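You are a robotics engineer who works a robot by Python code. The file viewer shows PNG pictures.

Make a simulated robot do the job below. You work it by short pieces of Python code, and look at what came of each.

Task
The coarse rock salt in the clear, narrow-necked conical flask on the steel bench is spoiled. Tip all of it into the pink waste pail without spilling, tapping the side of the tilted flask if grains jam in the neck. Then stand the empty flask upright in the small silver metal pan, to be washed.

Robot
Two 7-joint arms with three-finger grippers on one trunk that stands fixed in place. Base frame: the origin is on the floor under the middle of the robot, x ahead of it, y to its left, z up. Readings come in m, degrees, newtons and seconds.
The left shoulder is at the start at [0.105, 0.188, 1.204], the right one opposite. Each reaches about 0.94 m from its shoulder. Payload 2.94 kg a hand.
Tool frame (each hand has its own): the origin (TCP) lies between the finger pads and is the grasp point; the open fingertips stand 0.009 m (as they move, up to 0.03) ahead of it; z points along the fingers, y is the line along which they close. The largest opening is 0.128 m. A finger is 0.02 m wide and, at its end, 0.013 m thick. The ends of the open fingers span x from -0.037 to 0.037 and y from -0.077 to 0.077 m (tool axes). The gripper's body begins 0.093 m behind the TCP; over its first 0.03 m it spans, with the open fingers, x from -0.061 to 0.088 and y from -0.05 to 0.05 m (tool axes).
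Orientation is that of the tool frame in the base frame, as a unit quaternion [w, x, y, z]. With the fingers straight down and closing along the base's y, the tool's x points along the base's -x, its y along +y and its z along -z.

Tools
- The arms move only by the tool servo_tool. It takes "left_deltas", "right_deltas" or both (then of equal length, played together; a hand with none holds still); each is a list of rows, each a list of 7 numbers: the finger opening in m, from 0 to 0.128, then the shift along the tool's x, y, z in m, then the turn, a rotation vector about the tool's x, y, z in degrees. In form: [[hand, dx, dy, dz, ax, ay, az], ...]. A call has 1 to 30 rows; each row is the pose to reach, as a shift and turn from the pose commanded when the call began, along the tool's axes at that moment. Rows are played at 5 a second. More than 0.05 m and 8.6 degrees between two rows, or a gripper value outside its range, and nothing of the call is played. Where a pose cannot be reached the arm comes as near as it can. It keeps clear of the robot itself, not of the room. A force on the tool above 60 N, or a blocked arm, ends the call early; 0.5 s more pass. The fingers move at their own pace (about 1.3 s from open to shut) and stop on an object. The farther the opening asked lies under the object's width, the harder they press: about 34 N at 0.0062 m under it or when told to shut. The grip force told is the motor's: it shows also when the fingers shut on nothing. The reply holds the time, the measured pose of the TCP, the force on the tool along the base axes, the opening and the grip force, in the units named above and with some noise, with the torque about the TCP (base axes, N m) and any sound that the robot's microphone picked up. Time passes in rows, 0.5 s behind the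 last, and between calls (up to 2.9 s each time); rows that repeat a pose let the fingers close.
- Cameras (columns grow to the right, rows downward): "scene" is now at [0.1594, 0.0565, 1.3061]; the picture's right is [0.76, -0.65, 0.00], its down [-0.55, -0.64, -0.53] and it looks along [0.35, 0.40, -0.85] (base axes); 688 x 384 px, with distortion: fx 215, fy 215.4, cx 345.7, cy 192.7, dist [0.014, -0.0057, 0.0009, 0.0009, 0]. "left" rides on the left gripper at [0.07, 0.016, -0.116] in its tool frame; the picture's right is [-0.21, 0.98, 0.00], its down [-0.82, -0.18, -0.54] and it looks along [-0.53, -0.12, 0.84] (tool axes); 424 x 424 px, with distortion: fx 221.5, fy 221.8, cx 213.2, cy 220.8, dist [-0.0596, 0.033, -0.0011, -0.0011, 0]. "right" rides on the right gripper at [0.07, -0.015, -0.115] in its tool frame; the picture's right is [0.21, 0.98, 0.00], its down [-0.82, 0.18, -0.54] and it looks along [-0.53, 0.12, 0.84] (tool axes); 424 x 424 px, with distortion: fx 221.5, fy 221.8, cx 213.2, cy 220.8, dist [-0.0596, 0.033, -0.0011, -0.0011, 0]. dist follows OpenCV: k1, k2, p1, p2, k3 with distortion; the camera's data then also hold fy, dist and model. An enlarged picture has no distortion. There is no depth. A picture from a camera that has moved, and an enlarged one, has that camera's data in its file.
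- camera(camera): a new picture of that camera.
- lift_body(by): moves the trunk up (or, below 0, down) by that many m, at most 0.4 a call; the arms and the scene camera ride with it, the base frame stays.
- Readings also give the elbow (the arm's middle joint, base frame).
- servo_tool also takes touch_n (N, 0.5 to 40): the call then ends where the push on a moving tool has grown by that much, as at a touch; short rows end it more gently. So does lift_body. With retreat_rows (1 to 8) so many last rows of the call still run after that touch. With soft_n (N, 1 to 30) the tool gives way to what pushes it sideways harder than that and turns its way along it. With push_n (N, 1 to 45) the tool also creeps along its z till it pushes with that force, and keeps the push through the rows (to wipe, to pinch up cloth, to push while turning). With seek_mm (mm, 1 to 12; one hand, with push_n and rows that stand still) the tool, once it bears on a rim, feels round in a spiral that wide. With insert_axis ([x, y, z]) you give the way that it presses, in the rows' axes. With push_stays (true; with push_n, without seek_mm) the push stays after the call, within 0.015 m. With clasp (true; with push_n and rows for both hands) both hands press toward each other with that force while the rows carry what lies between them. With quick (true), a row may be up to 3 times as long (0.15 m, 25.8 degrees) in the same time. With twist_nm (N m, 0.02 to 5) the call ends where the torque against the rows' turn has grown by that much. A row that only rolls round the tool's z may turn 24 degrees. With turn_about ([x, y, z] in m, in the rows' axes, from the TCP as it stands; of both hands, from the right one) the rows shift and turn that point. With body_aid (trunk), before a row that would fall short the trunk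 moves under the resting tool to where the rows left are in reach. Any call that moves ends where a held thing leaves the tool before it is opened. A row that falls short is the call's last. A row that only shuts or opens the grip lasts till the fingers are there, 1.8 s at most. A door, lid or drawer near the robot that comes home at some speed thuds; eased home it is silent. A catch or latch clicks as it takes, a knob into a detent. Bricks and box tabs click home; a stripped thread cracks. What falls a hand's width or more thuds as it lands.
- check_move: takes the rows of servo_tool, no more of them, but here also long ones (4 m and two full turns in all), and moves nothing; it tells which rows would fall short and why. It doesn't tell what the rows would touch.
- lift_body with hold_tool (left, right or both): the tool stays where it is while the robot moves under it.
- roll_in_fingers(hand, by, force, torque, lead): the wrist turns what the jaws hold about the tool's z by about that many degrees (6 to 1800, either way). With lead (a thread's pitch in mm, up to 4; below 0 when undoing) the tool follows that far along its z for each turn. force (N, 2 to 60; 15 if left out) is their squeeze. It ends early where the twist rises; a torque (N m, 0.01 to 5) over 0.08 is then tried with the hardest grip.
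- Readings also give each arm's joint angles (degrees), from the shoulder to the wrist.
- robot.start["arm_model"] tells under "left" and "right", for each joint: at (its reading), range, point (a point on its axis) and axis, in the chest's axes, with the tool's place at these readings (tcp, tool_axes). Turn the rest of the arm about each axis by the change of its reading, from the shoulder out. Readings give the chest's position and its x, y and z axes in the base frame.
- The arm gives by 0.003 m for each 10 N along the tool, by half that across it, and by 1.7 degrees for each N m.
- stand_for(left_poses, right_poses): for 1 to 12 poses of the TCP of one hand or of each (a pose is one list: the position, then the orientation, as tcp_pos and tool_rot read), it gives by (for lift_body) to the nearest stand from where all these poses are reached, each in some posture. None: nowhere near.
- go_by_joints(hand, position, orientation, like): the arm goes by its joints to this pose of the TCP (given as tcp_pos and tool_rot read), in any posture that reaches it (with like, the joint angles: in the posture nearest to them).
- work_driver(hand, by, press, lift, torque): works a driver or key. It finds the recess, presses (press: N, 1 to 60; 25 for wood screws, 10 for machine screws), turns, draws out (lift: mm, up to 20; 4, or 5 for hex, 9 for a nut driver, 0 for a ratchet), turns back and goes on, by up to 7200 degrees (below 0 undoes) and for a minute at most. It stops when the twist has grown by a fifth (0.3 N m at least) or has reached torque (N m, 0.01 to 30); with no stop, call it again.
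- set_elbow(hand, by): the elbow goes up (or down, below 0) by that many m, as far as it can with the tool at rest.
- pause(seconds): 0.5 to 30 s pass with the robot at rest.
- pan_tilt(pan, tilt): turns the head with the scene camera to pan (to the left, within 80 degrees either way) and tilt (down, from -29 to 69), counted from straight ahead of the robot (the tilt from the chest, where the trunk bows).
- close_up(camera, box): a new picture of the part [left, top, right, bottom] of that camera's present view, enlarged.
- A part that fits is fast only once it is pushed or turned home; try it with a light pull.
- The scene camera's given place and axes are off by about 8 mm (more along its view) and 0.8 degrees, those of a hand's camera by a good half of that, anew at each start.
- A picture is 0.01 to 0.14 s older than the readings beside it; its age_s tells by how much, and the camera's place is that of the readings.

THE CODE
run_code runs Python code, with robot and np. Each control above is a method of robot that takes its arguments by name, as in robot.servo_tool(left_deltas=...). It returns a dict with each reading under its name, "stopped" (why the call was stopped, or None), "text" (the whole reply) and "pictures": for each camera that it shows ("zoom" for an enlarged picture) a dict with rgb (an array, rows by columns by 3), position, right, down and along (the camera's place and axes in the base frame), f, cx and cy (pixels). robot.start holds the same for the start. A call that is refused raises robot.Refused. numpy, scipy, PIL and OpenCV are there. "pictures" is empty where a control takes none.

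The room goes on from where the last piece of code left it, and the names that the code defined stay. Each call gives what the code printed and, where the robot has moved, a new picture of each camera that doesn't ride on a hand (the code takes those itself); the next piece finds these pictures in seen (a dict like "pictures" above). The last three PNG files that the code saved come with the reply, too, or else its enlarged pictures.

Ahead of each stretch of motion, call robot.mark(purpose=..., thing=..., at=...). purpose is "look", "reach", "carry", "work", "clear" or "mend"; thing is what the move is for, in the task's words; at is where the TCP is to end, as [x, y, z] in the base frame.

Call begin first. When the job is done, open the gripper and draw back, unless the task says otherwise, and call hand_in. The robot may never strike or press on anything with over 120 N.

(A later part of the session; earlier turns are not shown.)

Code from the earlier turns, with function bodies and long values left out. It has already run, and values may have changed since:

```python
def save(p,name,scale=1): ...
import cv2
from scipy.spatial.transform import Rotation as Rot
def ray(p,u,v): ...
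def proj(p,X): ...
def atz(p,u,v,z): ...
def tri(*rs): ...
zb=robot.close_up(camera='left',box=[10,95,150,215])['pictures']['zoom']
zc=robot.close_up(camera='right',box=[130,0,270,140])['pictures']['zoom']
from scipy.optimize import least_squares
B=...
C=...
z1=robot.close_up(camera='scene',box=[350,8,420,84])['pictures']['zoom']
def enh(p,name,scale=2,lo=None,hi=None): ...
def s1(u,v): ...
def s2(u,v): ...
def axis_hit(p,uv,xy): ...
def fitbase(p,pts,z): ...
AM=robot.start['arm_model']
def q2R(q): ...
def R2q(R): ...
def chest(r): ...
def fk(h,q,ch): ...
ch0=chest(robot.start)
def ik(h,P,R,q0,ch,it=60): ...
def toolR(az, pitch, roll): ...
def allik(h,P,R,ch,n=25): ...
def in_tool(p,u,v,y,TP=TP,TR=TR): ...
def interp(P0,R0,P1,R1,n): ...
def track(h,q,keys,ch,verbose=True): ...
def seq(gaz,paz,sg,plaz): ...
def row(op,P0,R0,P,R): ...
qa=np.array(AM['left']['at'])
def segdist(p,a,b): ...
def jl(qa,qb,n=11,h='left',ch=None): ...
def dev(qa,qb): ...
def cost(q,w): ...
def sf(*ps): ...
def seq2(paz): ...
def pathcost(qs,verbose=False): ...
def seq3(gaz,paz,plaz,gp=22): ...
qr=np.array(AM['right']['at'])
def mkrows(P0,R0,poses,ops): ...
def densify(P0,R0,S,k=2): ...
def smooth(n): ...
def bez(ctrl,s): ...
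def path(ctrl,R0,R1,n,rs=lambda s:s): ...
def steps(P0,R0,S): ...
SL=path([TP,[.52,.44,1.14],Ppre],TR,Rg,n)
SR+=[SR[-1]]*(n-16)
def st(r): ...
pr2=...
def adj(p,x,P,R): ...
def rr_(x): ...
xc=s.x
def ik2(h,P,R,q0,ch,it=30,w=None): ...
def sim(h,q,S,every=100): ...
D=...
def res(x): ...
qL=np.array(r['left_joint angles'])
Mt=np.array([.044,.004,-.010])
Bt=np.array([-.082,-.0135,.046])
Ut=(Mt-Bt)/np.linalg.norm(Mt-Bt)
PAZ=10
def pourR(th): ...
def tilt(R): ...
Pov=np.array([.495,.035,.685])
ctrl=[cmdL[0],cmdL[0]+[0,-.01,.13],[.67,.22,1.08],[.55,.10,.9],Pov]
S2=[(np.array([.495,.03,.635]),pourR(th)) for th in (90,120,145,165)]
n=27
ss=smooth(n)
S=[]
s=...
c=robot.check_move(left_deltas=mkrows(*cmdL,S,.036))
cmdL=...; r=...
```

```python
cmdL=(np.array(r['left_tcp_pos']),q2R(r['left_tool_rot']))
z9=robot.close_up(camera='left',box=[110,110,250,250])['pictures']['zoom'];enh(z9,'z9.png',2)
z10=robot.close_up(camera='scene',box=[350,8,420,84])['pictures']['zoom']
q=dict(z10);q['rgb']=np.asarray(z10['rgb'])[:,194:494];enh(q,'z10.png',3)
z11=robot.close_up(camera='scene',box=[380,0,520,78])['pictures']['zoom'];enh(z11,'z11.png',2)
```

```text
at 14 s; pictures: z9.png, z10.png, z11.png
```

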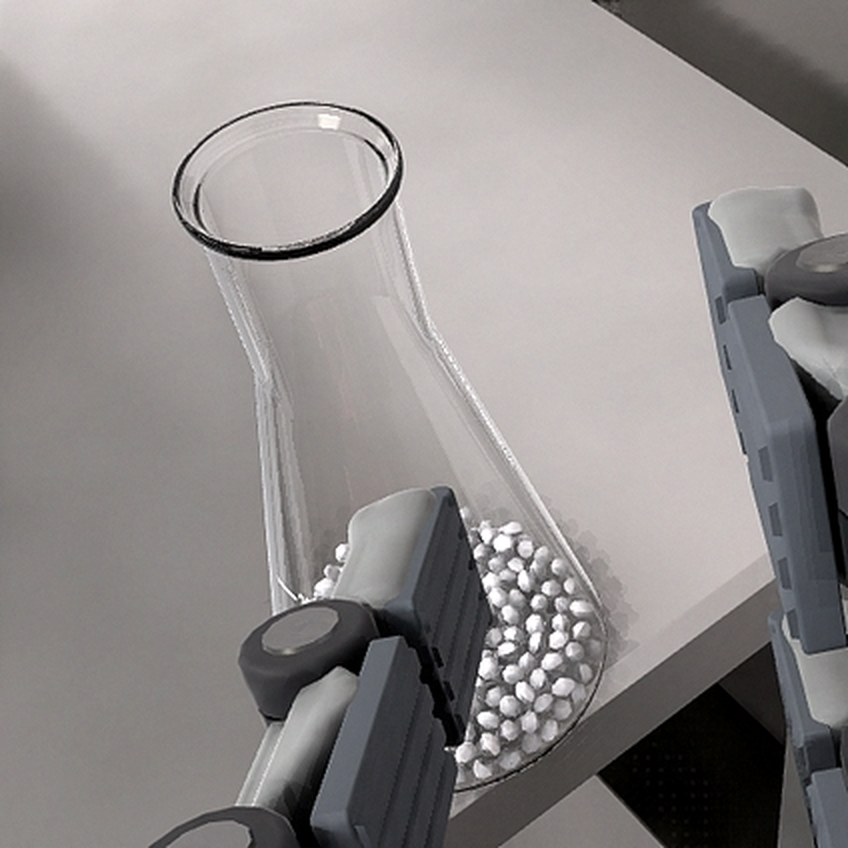

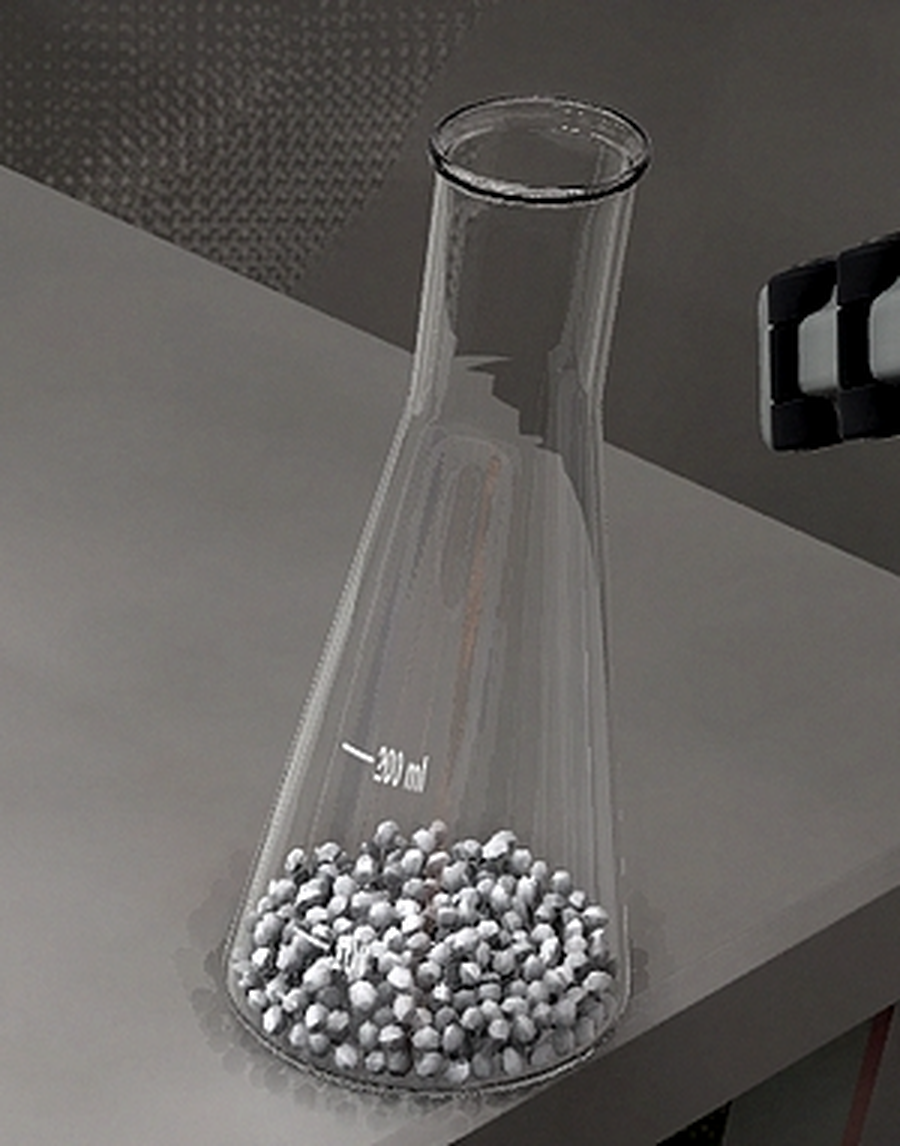

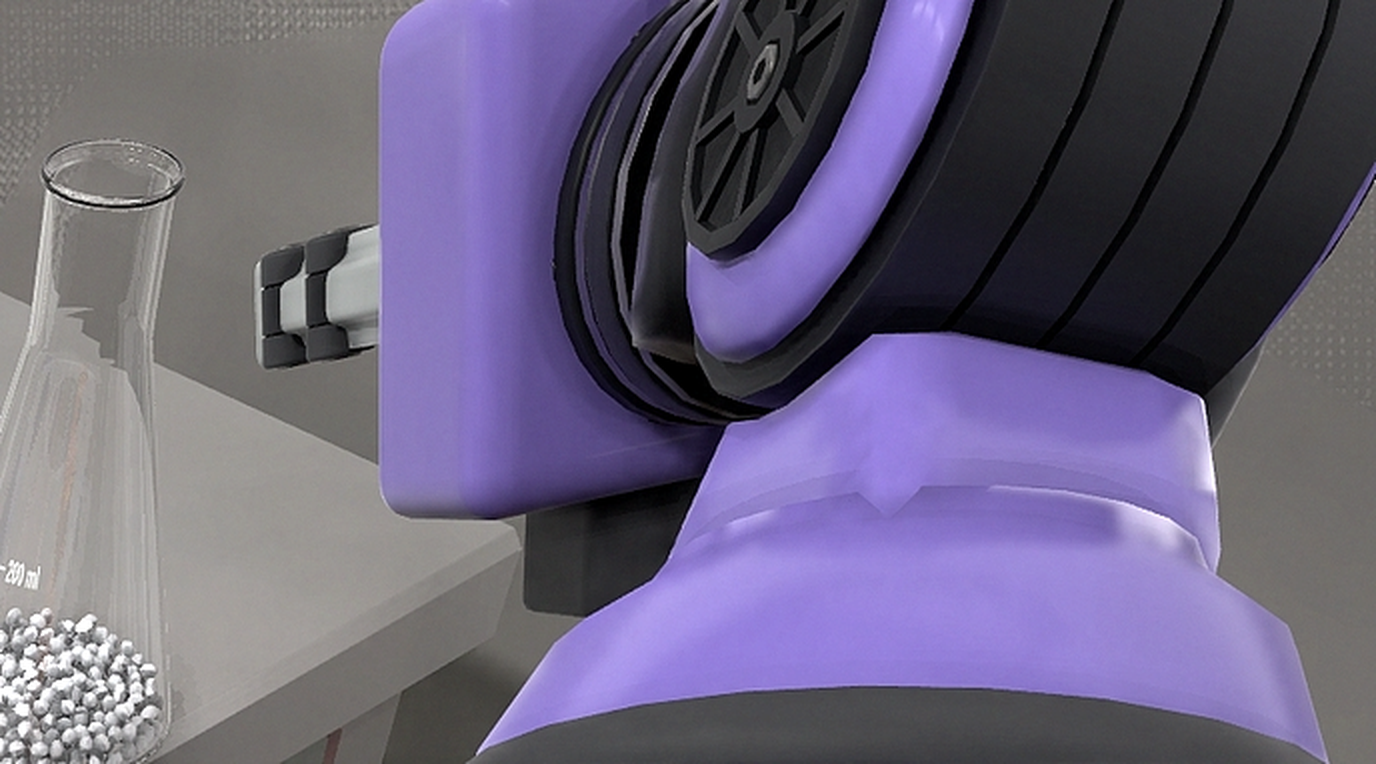

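```python
lip9=[s2(*x) for x in [(172,200),(190,152),(240,115),(305,101),(365,112),(403,160),(388,208),(335,248),(265,261),(200,243)]]
base9=[s2(*x) for x in [(460,791),(520,772),(572,730),(600,680),(607,635)]]
z9a=adj(z9,xc,*cmdL)
for h in (1.036,1.038,1.04,1.042):print(h,fitbase(z9,lip9,h),fitbase(z9a,lip9,h))
l1=atz(z1,*s1(512,140),1.055);l10=atz(z10,*s1(540,150),1.055);print('shift seen by scene',l10-l1)
for h in (.899,.904):print(fitbase(z9,base9,h),fitbase(z9a,base9,h))
print([atz(z9a,u/2,v/2,.899) for u,v in [(452,812),(600,688),(765,550)]])
```

```text
1.036 [0.6987 0.4964 0.0201] [0.6999 0.5004 0.0208]
1.038 [0.6977 0.4937 0.0198] [0.6989 0.4977 0.0206]
1.04 [0.6967 0.491  0.0195] [0.6979 0.495  0.0203]
1.042 [0.6957 0.4883 0.0193] [0.6969 0.4923 0.02  ]
shift seen by scene [ 0.0001 -0.0068  0.    ]
[0.6973 0.4915 0.0407] [0.6974 0.4921 0.0414]
[0.6961 0.4882 0.0399] [0.6962 0.4888 0.0407]
[array([0.6717, 0.4532, 0.899 ]), array([0.7198, 0.4568, 0.899 ]), array([0.7795, 0.4611, 0.899 ])]
at 14 s; pictures: none, as the robot has not moved
```

```python
FL=np.array([.6965,.4935,.898])
GAZ,GP,GR=64,15,-5
Rg4=toolR(GAZ,GP,GR);Pg4=np.array([FL[0],FL[1],1.010])+Rg4@np.array([0,.001,-.007])
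S=path([cmdL[0],Pg4-Rg4[:,2]*.10,Pg4-Rg4[:,2]*.06,Pg4],cmdL[1],Rg4,12,rs=lambda s:min(1,s*1.6))
print(steps(*cmdL,S))
for p,R in S:print(R.T@(np.array([FL[0],FL[1],1.01])-p))
Lr=mkrows(*cmdL,S,.092)
c=robot.check_move(left_deltas=Lr);print(c['text'])
if 'every row' in c['text']:
    robot.mark(purpose='mend',thing='conical flask',at=[float(x) for x in Pg4])
    r=robot.servo_tool(left_deltas=Lr);st(r);cmdL=(Pg4,Rg4);print(Pg4)
    pl6=robot.camera(camera='left')['pictures']['left'];save(pl6,'l.png',2)
    z12=robot.close_up(camera='left',box=[110,110,320,320])['pictures']['zoom'];enh(z12,'z12.png',2)
    z8=robot.close_up(camera='scene',box=[345,0,435,90])['pictures']['zoom'];enh(z8,'z8.png',2)
```

```text
(np.float64(0.015671097694605632), np.float64(2.3038936519630147))
[ 0.0099 -0.0496  0.1187]
[ 0.0091 -0.0402  0.1153]
[ 0.0075 -0.0296  0.1093]
[ 0.0056 -0.0207  0.1017]
[ 0.0035 -0.0135  0.0925]
[ 0.0015 -0.0078  0.0818]
[-0.0003 -0.0036  0.0697]
[-0.0004 -0.0019  0.0563]
[-0.0001 -0.0013  0.0418]
[-0.     -0.001   0.0261]
[-0.     -0.001   0.0132]
[-0.    -0.001  0.007]
every row is in reach
time: 16.5
left_tcp_pos: [0.6912, 0.4841, 1.0132]
left_tool_rot: [-0.298, 0.654, 0.45, 0.53]
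left_wrist_force: [0.1, 0.2, 0.4]
left_torque: [0.02, -0.03, -0.02]
left_opening: 0.0925
left_gripper_force: 0.0
left_joint angles: [68.8, -0.5, 40.9, 97.0, 114.7, 58.1, 36.8]
left_elbow: [0.3291, 0.1371, 0.9072]
right_tcp_pos: [0.5202, -0.2387, 0.9205]
right_tool_rot: [-0.239, 0.638, 0.699, 0.219]
right_wrist_force: [-0.9, 0.5, 0.4]
right_torque: [-0.05, 0.0, 0.0]
right_opening: 0.128
right_gripper_force: 0.1
right_joint angles: [75.1, 92.7, -59.6, 104.1, -50.4, 60.2, -79.2]
right_elbow: [0.2434, -0.5287, 1.2044]
left joints allow a turn about the tool's z of: [250.0, -150.0]
trunk travel left (down, up): [-0.4, 0.147]
chest position: [0.0565, -0.0011, 1.192]
chest axes: [[0.8757, 0.0, -0.4829], [0.0, 1.0, 0.0], [0.4829, 0.0, 0.8757]]
head pan, tilt: [49.3, 57.9]
[0.6944 0.487  1.0119]
at 16 s; pictures: scene, l.png, z12.png, z8.png
```

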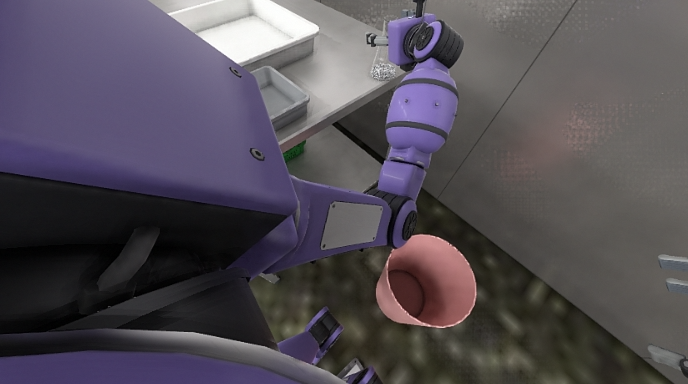

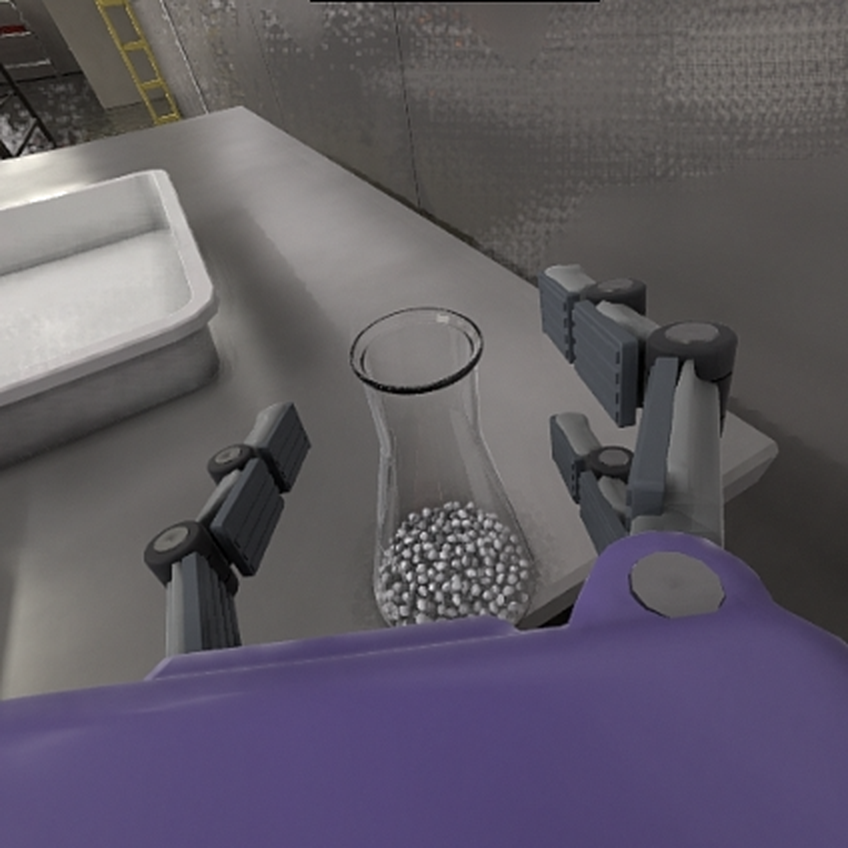

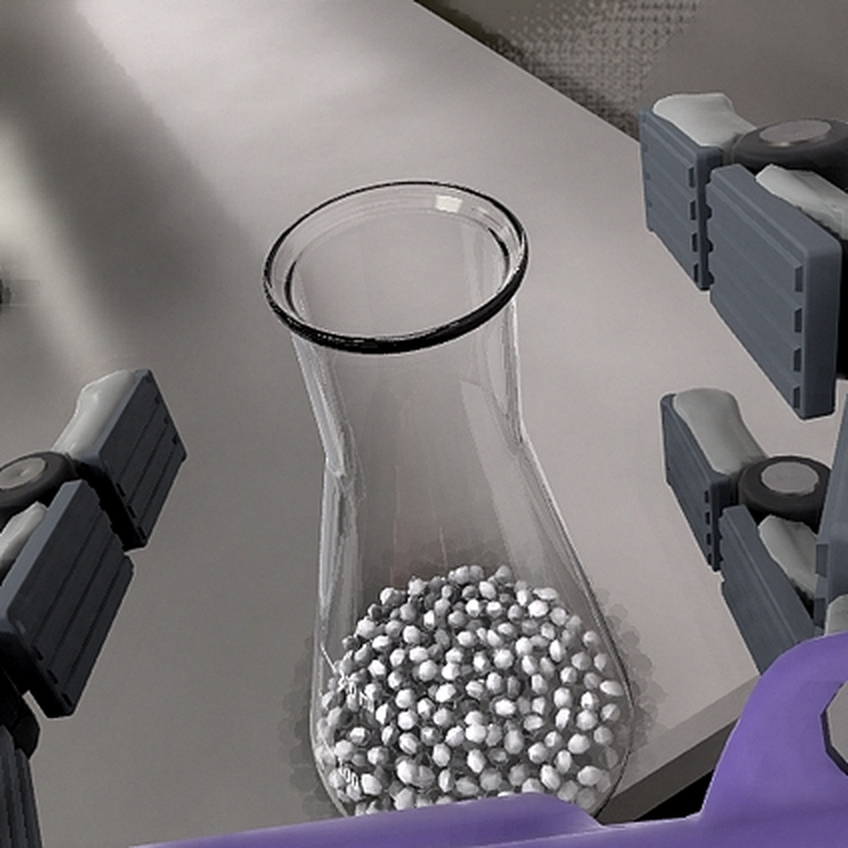

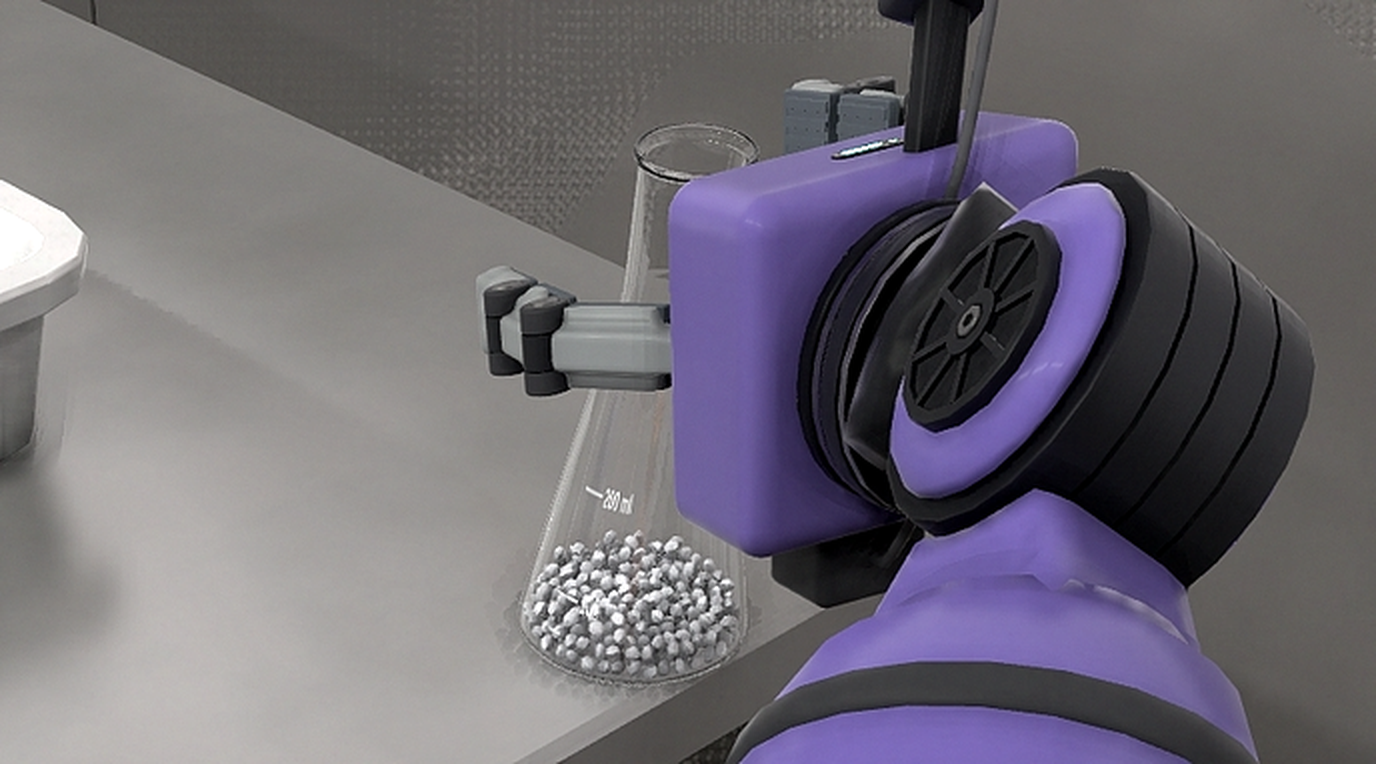

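```python
P3=np.array(r['left_tcp_pos']);R3=q2R(r['left_tool_rot'])
lip12=[s2(*x) for x in [(263,282),(280,238),(335,197),(415,181),(485,197),(528,252),(512,298),(455,338),(375,354),(300,335)]]
z12a=adj(z12,xc,P3,R3)
for nm,pp,po in(('raw',z12,z9),('adj',z12a,z9a)):
    for h in (1.036,1.038,1.04,1.042):
        a=fitbase(pp,lip12,h);print(nm,h,a,fitbase(po,lip9,h),R3.T@(np.r_[a[:2],h]-P3),[np.round(axis_hit(pp,s2(*x),a[:2]),4) for x in [(326,465),(525,440)]])
    o=r['left_opening']/2
    print(' thumb',[in_tool(pp,u/2,v/2,-o,P3,R3) for u,v in [(150,370),(187,455),(140,548),(103,460),(133,565),(72,712)]])
    print(' upper',[in_tool(pp,u/2,v/2,o,P3,R3) for u,v in [(641,110),(645,230),(694,290),(692,150),(710,292),(800,415)]])
    print(' lower',[in_tool(pp,u/2,v/2,o,P3,R3) for u,v in [(661,398),(667,482),(706,565),(703,480)]])
```

```text
raw 1.036 [0.6994 0.4973 0.0201] [0.6987 0.4964 0.0201] [0.0258 0.0039 0.009 ] [array([0.0181, 0.9977]), array([0.0179, 0.9953])]
raw 1.038 [0.6984 0.4947 0.0195] [0.6977 0.4937 0.0198] [0.027  0.0042 0.0058] [array([0.0177, 1.0007]), array([0.0174, 0.9984])]
raw 1.04 [0.6974 0.4921 0.019 ] [0.6967 0.491  0.0195] [0.0281 0.0046 0.0025] [array([0.0172, 1.0037]), array([0.0169, 1.0015])]
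raw 1.042 [0.6963 0.4894 0.0185] [0.6957 0.4883 0.0193] [ 0.0293  0.0049 -0.0007] [array([0.0167, 1.0067]), array([0.0164, 1.0045])]
 thumb [array([ 0.0079, -0.0462,  0.0282]), array([-0.0112, -0.0462,  0.0283]), array([-0.0087, -0.0462, -0.0028]), array([ 0.0075, -0.0462, -0.001 ]), array([-0.0087, -0.0462, -0.0071]), array([-0.0086, -0.0462, -0.0364])]
 upper [array([0.0319, 0.0462, 0.0363]), array([0.0097, 0.0462, 0.041 ]), array([0.0119, 0.0462, 0.0078]), array([0.0333, 0.0462, 0.005 ]), array([ 0.0153,  0.0462, -0.0009]), array([ 0.0153,  0.0462, -0.0342])]
 lower [array([-0.0247,  0.0462,  0.0386]), array([-0.0461,  0.0462,  0.0392]), array([-0.0437,  0.0462,  0.0094]), array([-0.0235,  0.0462,  0.0084])]
adj 1.036 [0.7009 0.4993 0.0212] [0.6999 0.5004 0.0208] [0.0264 0.0044 0.0113] [array([0.0191, 0.9955]), array([0.0188, 0.9931])]
adj 1.038 [0.6998 0.4966 0.0207] [0.6989 0.4977 0.0206] [0.0275 0.0047 0.0081] [array([0.0187, 0.9986]), array([0.0184, 0.9962])]
adj 1.04 [0.6988 0.494  0.0201] [0.6979 0.495  0.0203] [0.0287 0.0051 0.0048] [array([0.0182, 1.0016]), array([0.0179, 0.9993])]
adj 1.042 [0.6977 0.4914 0.0196] [0.6969 0.4923 0.02  ] [0.0299 0.0054 0.0016] [array([0.0177, 1.0046]), array([0.0174, 1.0023])]
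 thumb [array([ 0.0097, -0.0462,  0.0264]), array([-0.0097, -0.0462,  0.0265]), array([-0.0073, -0.0462, -0.0052]), array([ 0.0093, -0.0462, -0.0033]), array([-0.0073, -0.0462, -0.0095]), array([-0.0072, -0.0462, -0.0393])]
 upper [array([0.0364, 0.0462, 0.026 ]), array([0.0151, 0.0462, 0.0305]), array([ 0.0173,  0.0462, -0.0015]), array([ 0.0378,  0.0462, -0.0041]), array([ 0.0206,  0.0462, -0.0099]), array([ 0.0206,  0.0462, -0.0419])]
 lower [array([-0.0178,  0.0462,  0.0281]), array([-0.0383,  0.0462,  0.0287]), array([-0.036 ,  0.0462, -0.    ]), array([-0.0167,  0.0462, -0.001 ])]
at 16 s; pictures: none, as the robot has not moved
```

```python
Pg5=cmdL[0]+Rg4@np.array([0.0005,0.0028,0.003])
S=[((cmdL[0]+Pg5)/2,Rg4)]+[(Pg5,Rg4)]*6
robot.mark(purpose='mend',thing='conical flask',at=[float(x) for x in Pg5])
r=robot.servo_tool(left_deltas=mkrows(*cmdL,S,[.08,.065,.05,.03,0,0,0]));cmdL=(Pg5,Rg4)
def brief(r,h='left'):
    print({k:v for k,v in r.items() if (k.startswith(h) or k in('time','stopped') or 'sound' in k or 'heard' in k)})
brief(r)
za1=robot.close_up(camera='left',box=[110,110,320,320])['pictures']['zoom'];enh(za1,'a1.png',2)
if r['stopped'] is None and 0.033<r['left_opening']<0.045:
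    Pl=Pg5+[0,0,.012]
    S=[(Pg5+[0,0,z],Rg4) for z in(.003,.006,.009,.012,.012,.012,.012)]
    robot.mark(purpose='carry',thing='conical flask with the rock salt',at=[float(x) for x in Pl])
    r=robot.servo_tool(left_deltas=mkrows(*cmdL,S,0.0));cmdL=(Pl,Rg4);brief(r)
    za2=robot.close_up(camera='left',box=[110,110,320,320])['pictures']['zoom'];enh(za2,'a2.png',2)
    z8=robot.close_up(camera='scene',box=[345,0,435,90])['pictures']['zoom'];enh(z8,'z8.png',2)
```

```text
{'stopped': None, 'time': 18.6, 'left_tcp_pos': [0.6976, 0.4865, 1.0141], 'left_tool_rot': [-0.298, 0.654, 0.449, 0.531], 'left_wrist_force': [-0.9, -0.3, -0.3], 'left_mean force': [0.02, -0.04, 0.33], 'left_torque': [0.01, -0.03, -0.03], 'left_opening': 0.0395, 'left_gripper_force': 33.6, 'left_joint angles': [69.1, 0.0, 41.1, 96.0, 114.7, 57.9, 37.2], 'left_elbow': [0.3356, 0.1411, 0.9107], "left joints allow a turn about the tool's z of": [250.0, -140.0]}
{'stopped': None, 'time': 20.1, 'left_tcp_pos': [0.6977, 0.4888, 1.0246], 'left_tool_rot': [-0.297, 0.654, 0.448, 0.532], 'left_wrist_force': [0.6, 0.6, -1.5], 'left_mean force': [-0.11, 0.14, -1.99], 'left_torque': [0.0, 0.01, -0.02], 'left_opening': 0.0395, 'left_gripper_force': 33.1, 'left_joint angles': [70.3, 0.4, 41.1, 96.4, 115.0, 58.8, 35.7], 'left_elbow': [0.3386, 0.1412, 0.9149], "left joints allow a turn about the tool's z of": [250.0, -150.0]}
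at 20 s; pictures: scene, a1.png, a2.png, z8.png
```

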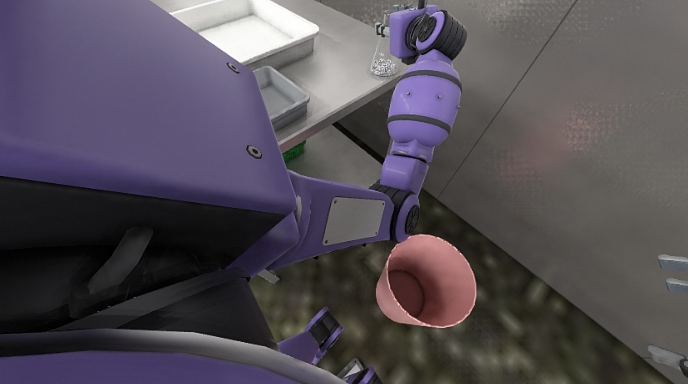

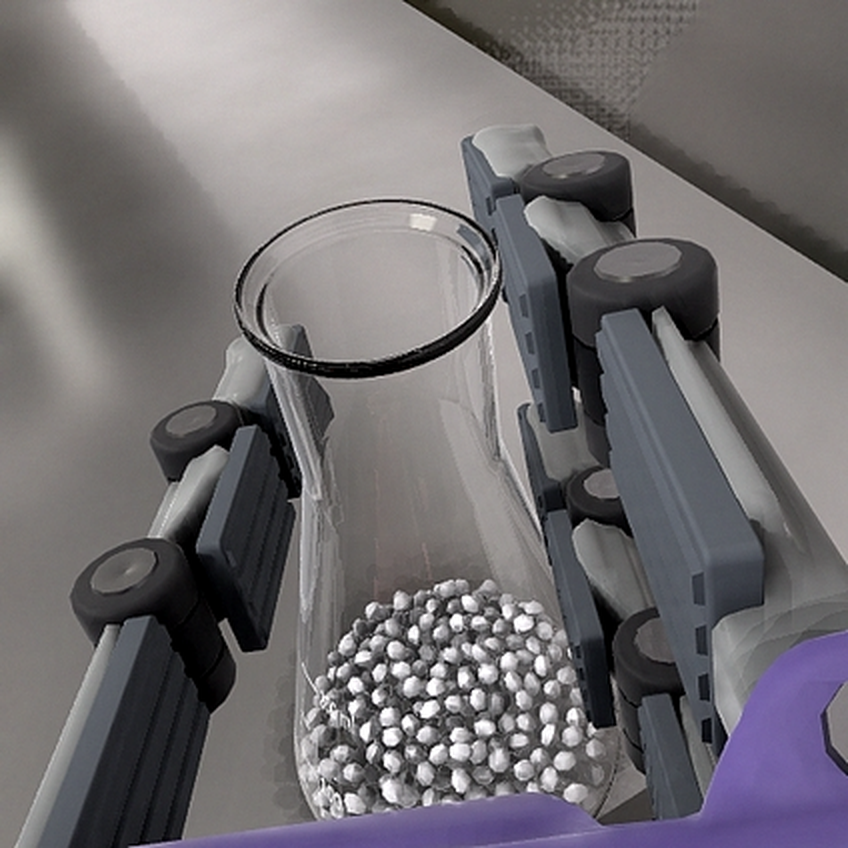

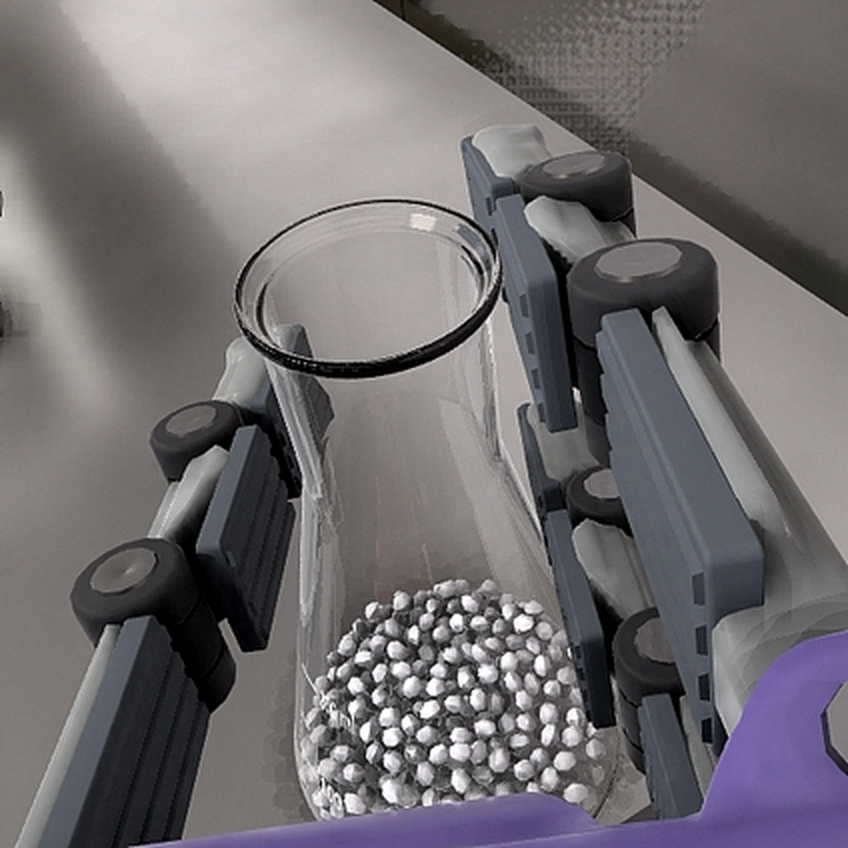

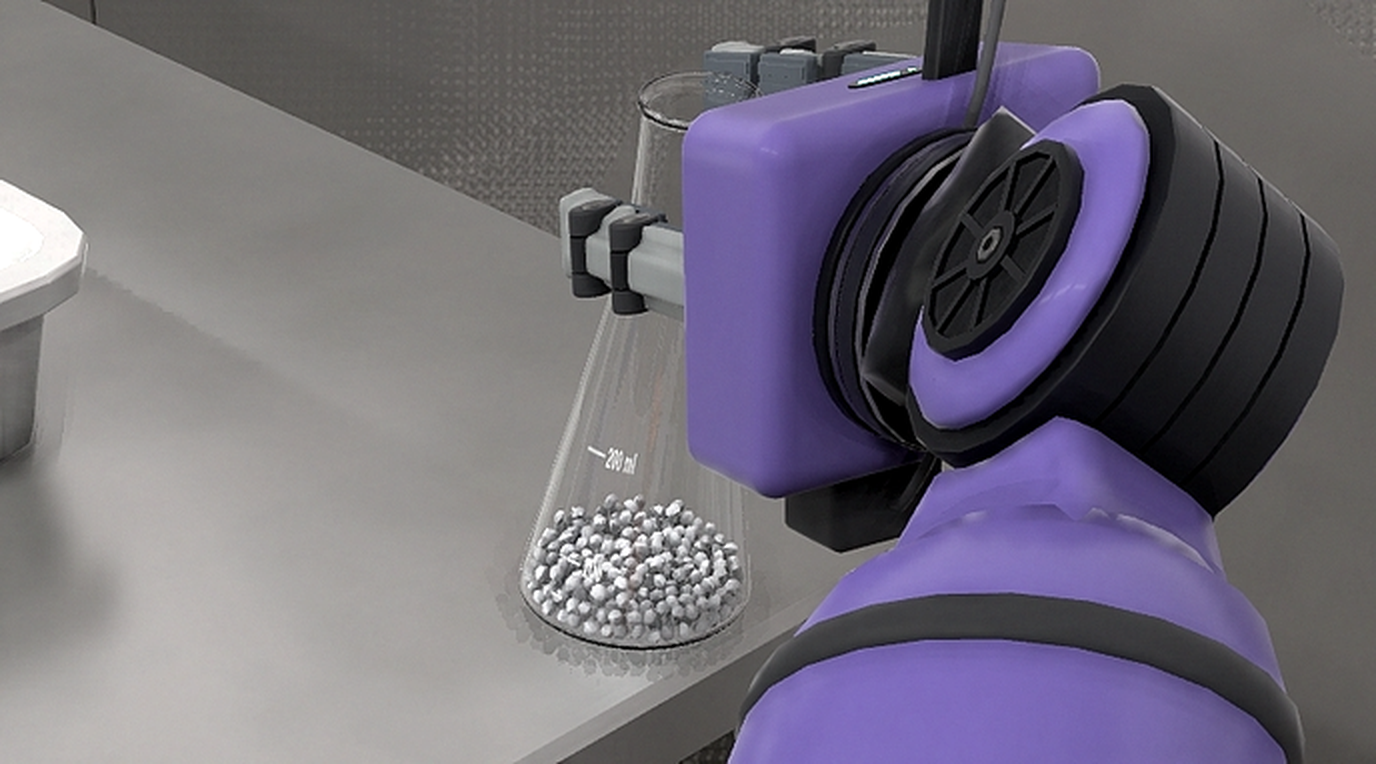

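```python
def gray(p): return cv2.cvtColor(np.asarray(p['rgb']).astype(np.uint8),cv2.COLOR_RGB2GRAY).astype(np.float32)
def shift(a,b,box):
    x0,y0,x1,y1=box;A=gray(a)[y0:y1,x0:x1];B=gray(b)[y0:y1,x0:x1]
    return np.round(cv2.phaseCorrelate(A,B,cv2.createHanningWindow(A.shape[::-1],cv2.CV_32F))[0],2)
print('grains',shift(za1,za2,(170,300,280,395)),'lip',shift(za1,za2,(110,90,250,200)),'finger',shift(za1,za2,(270,110,380,230)))
P4=np.array(r['left_tcp_pos']);R4=q2R(r['left_tool_rot'])
za2a=adj(za2,xc,P4,R4)
lipA=[s2(*x) for x in [(233,303),(250,258),(305,216),(388,198),(460,216),(501,272),(485,322),(430,362),(348,378),(270,358)]]
def circle3d(p,pts,P,R,rad,x0):
    # centre and normal of a circle of known radius, in the tool frame
    rays=[ray(p,*u) for u in pts];rays=[(R.T@(o-P),R.T@d) for o,d in rays]
    def f(x):
        n=np.array([1,x[3],x[4]]);n/=np.linalg.norm(n)
        return [np.linalg.norm(o+d*((x[:3]-o)@n)/(d@n)-x[:3])-rad for o,d in rays]
    s=least_squares(f,x0,x_scale=[.01,.01,.01,.3,.3]);n=np.array([1,*s.x[3:]]);return s.x[:3],n/np.linalg.norm(n)
print(circle3d(za2a,lipA,P4,R4,.0203,[.028,0,0,.09,-.27]))
print(circle3d(z12a,lip12,P3,R3,.0203,[.028,0,0,.09,-.27]),R3.T@[0,0,1])
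```

```text
grains [-0.01  0.02] lip [-0.02  0.01] finger [0.2  0.08]
(array([ 0.0273, -0.001 ,  0.003 ]), array([ 0.9418,  0.1181, -0.3148]))
(array([0.0265, 0.0045, 0.0104]), array([ 0.9448,  0.1027, -0.3113])) [ 0.9615  0.0872 -0.2605]
at 20 s; pictures: none, as the robot has not moved
```

```python
Mt=np.array([.0285,0,.001]);Ut=np.array([.96,.10,-.26]);Ut/=np.linalg.norm(Ut);Bt=Mt-.139*Ut
PAZ=10
def pourR(th,az=None): return toolR(PAZ if az is None else az,15-15*th/160,-5+th)
Pov=np.array([.49,.025,.68])
ctrl=[cmdL[0],cmdL[0]+[0,-.02,.08],[.67,.22,1.06],[.55,.10,.88],Pov]
n=28;S=[]
for s in smooth(n):
    S.append((bez(ctrl,s),pourR(45*np.clip((s-.6)/.4,0,1)**1.3,64+(PAZ-64)*s)))
print(steps(*cmdL,S))
print(np.array([p+R@Bt for p,R in S[:13:2]]))
S2=[(np.array([.49,.015,.63]),pourR(th)) for th in (90,125)]
c=robot.check_move(left_deltas=mkrows(*cmdL,S+S2,0.0));print(c['text'])
if 'every row' in c['text'] and steps(*cmdL,S)[1]<8.5:
    robot.mark(purpose='carry',thing='conical flask with the rock salt',at=[float(x) for x in Pov])
    r=robot.servo_tool(left_deltas=mkrows(*cmdL,S,0.0));brief(r);cmdL=S[-1]
    pl5=robot.camera(camera='left')['pictures']['left'];save(pl5,'l.png',2)
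    pr5=robot.camera(camera='right')['pictures']['right'];save(pr5,'r.png',2)
    za3=robot.close_up(camera='left',box=[110,110,320,320])['pictures']['zoom'];enh(za3,'a3.png',2)
    print('lip shift',shift(za1,za3,(110,90,250,200)))
```

```text
(np.float64(0.03719981038350506), np.float64(6.2467108202405734))
[[0.6978 0.4974 0.9151]
 [0.6977 0.4906 0.9267]
 [0.6958 0.4698 0.9402]
 [0.6905 0.4344 0.9462]
 [0.6813 0.3905 0.9419]
 [0.6682 0.3418 0.9275]
 [0.6513 0.291  0.9036]]
every row is in reach
{'stopped': None, 'time': 26.3, 'left_tcp_pos': [0.4873, 0.0268, 0.6808], 'left_tool_rot': [-0.268, 0.745, -0.198, 0.578], 'left_wrist_force': [0.1, -0.3, -1.3], 'left_torque': [-0.1, 0.01, 0.03], 'left_opening': 0.0395, 'left_gripper_force': 33.4, 'left_joint angles': [13.3, 1.0, -32.1, 91.8, 84.9, 45.8, 55.8], 'left_elbow': [-0.0003, 0.1838, 0.8223], "left joints allow a turn about the tool's z of": [190.0, -110.0]}
lip shift [0.47 0.39]
at 27 s; pictures: scene, l.png, r.png, a3.png
```

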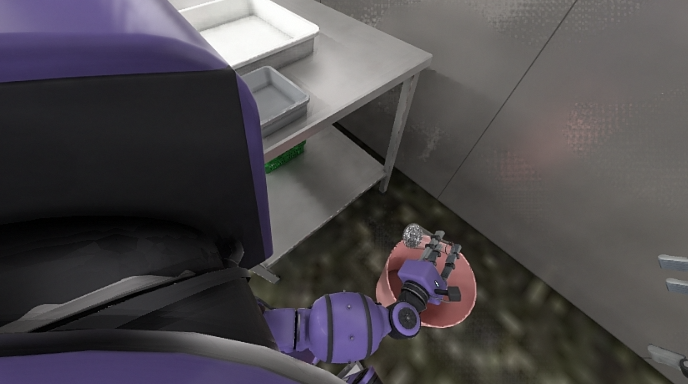

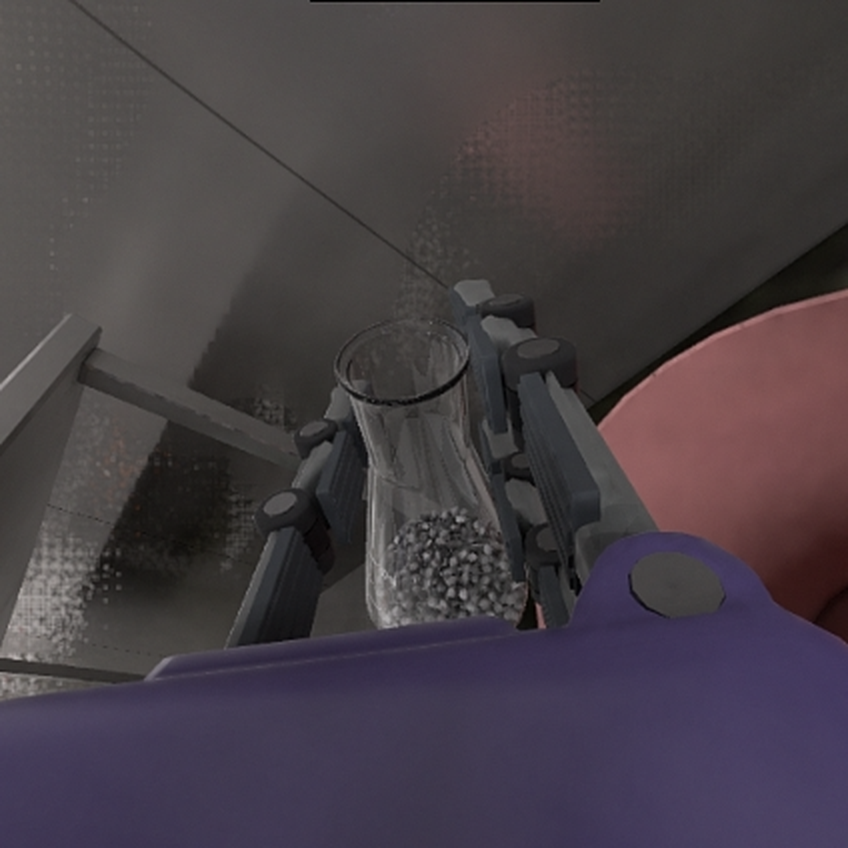

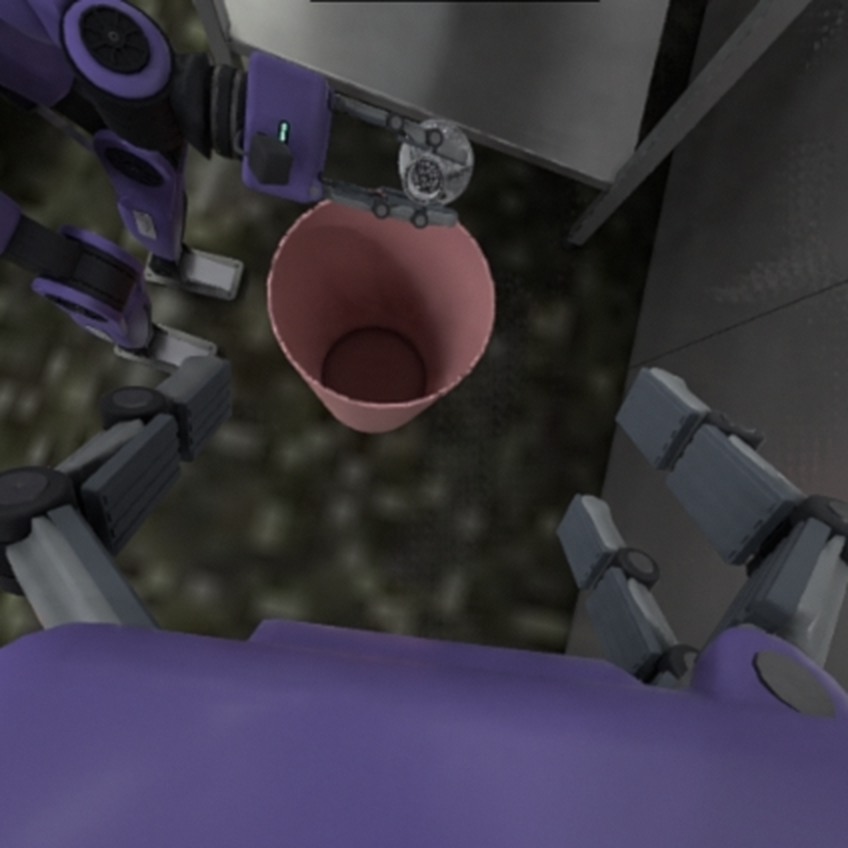

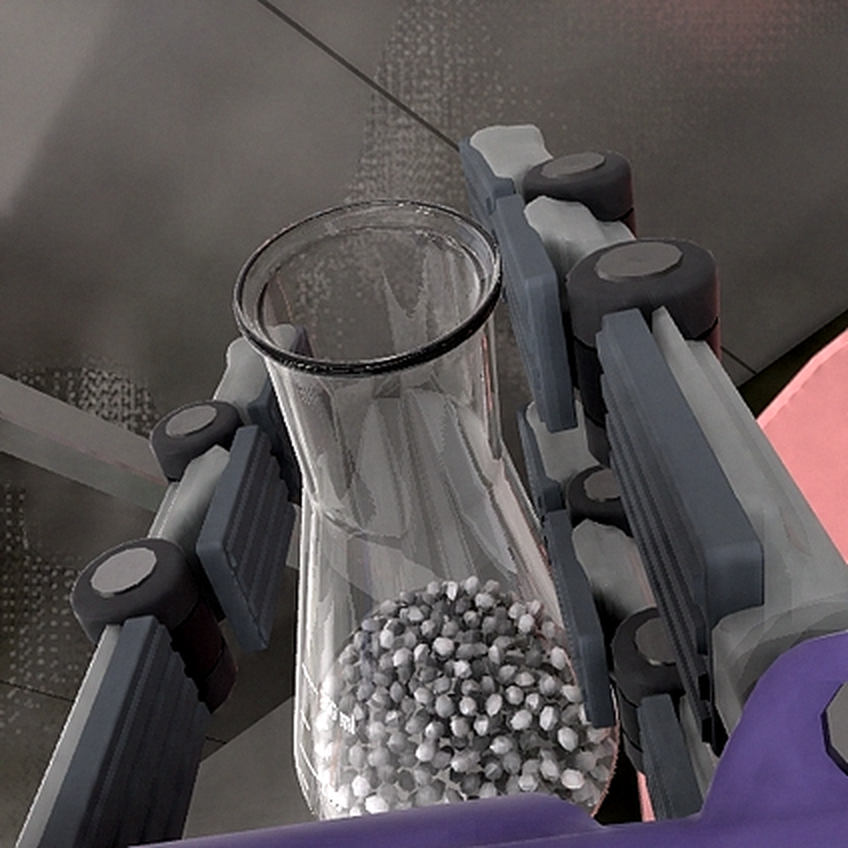

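```python
MW=np.array([.480,.000,.605])
def pourpose(th,M=MW): 
    R=pourR(th);return (M-R@Mt,R)
ths=[49,56,63.5,71,78.5,86,92.5,98,102]+list(np.linspace(105,138,15))
M0=cmdL[0]+cmdL[1]@Mt
S=[]
for i,th in enumerate(ths):
    s=min(1,(i+1)/9);s=s*s*(3-2*s)
    S.append(pourpose(th,M0+(MW-M0)*s))
print(steps(*cmdL,S),S[-1][0],tilt(S[-1][1]),S[-1][1]@Ut, 'cam z',min((p+R@np.array([.09,.036,-.116]))[2] for p,R in S))
c=robot.check_move(left_deltas=mkrows(*cmdL,S+[pourpose(160)],0.0));print(c['text'])
def looks():
    global pl5,pr5,zl,zr,zs
    zl=robot.close_up(camera='left',box=[110,110,320,320])['pictures']['zoom'];enh(zl,'zl.png',2)
    zr=robot.close_up(camera='right',box=[125,45,295,215])['pictures']['zoom'];enh(zr,'zr.png',2)
    zs=robot.close_up(camera='scene',box=[365,215,495,335])['pictures']['zoom'];enh(zs,'zs.png',2)
if 'every row' in c['text'] and steps(*cmdL,S)[1]<8.5:
    robot.mark(purpose='work',thing='tip the rock salt into the pink waste pail',at=[float(x) for x in S[-1][0]])
    r=robot.servo_tool(left_deltas=mkrows(*cmdL,S,0.0));print(r['text']);cmdL=S[-1]
    looks()
```

```text
(np.float64(0.012818780563918775), np.float64(7.532840011115109)) [0.4761 0.0205 0.6245] 135.91531937026855 [-0.1717 -0.6742 -0.7183] cam z 0.5409833846022682
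every row is in reach
time: 33.1
left_tcp_pos: [0.4735, 0.0208, 0.6251]
left_tool_rot: [0.66, -0.34, 0.632, -0.222]
left_wrist_force: [0.1, 0.1, -2.5]
left_torque: [-0.07, 0.02, 0.01]
left_opening: 0.0395
left_gripper_force: 33.5
left_joint angles: [17.6, -1.4, -31.2, 69.8, 60.0, 54.6, -9.0]
left_elbow: [0.0265, 0.1635, 0.8238]
right_tcp_pos: [0.5204, -0.2387, 0.9204]
right_tool_rot: [-0.239, 0.638, 0.699, 0.219]
right_wrist_force: [-0.5, -0.3, -0.3]
right_torque: [-0.01, -0.01, -0.01]
right_opening: 0.128
right_gripper_force: 0.0
right_joint angles: [75.0, 92.6, -59.6, 104.1, -50.5, 60.2, -79.2]
right_elbow: [0.2431, -0.5285, 1.2053]
left joints allow a turn about the tool's z of: [120.0, -180.0]
trunk travel left (down, up): [-0.4, 0.147]
chest position: [0.057, 0.0, 1.1921]
chest axes: [[0.876, 0.0, -0.4824], [0.0, 1.0, 0.0], [0.4824, 0.0, 0.876]]
head pan, tilt: [49.3, 57.9]
at 34 s; pictures: scene, zl.png, zr.png, zs.png
```

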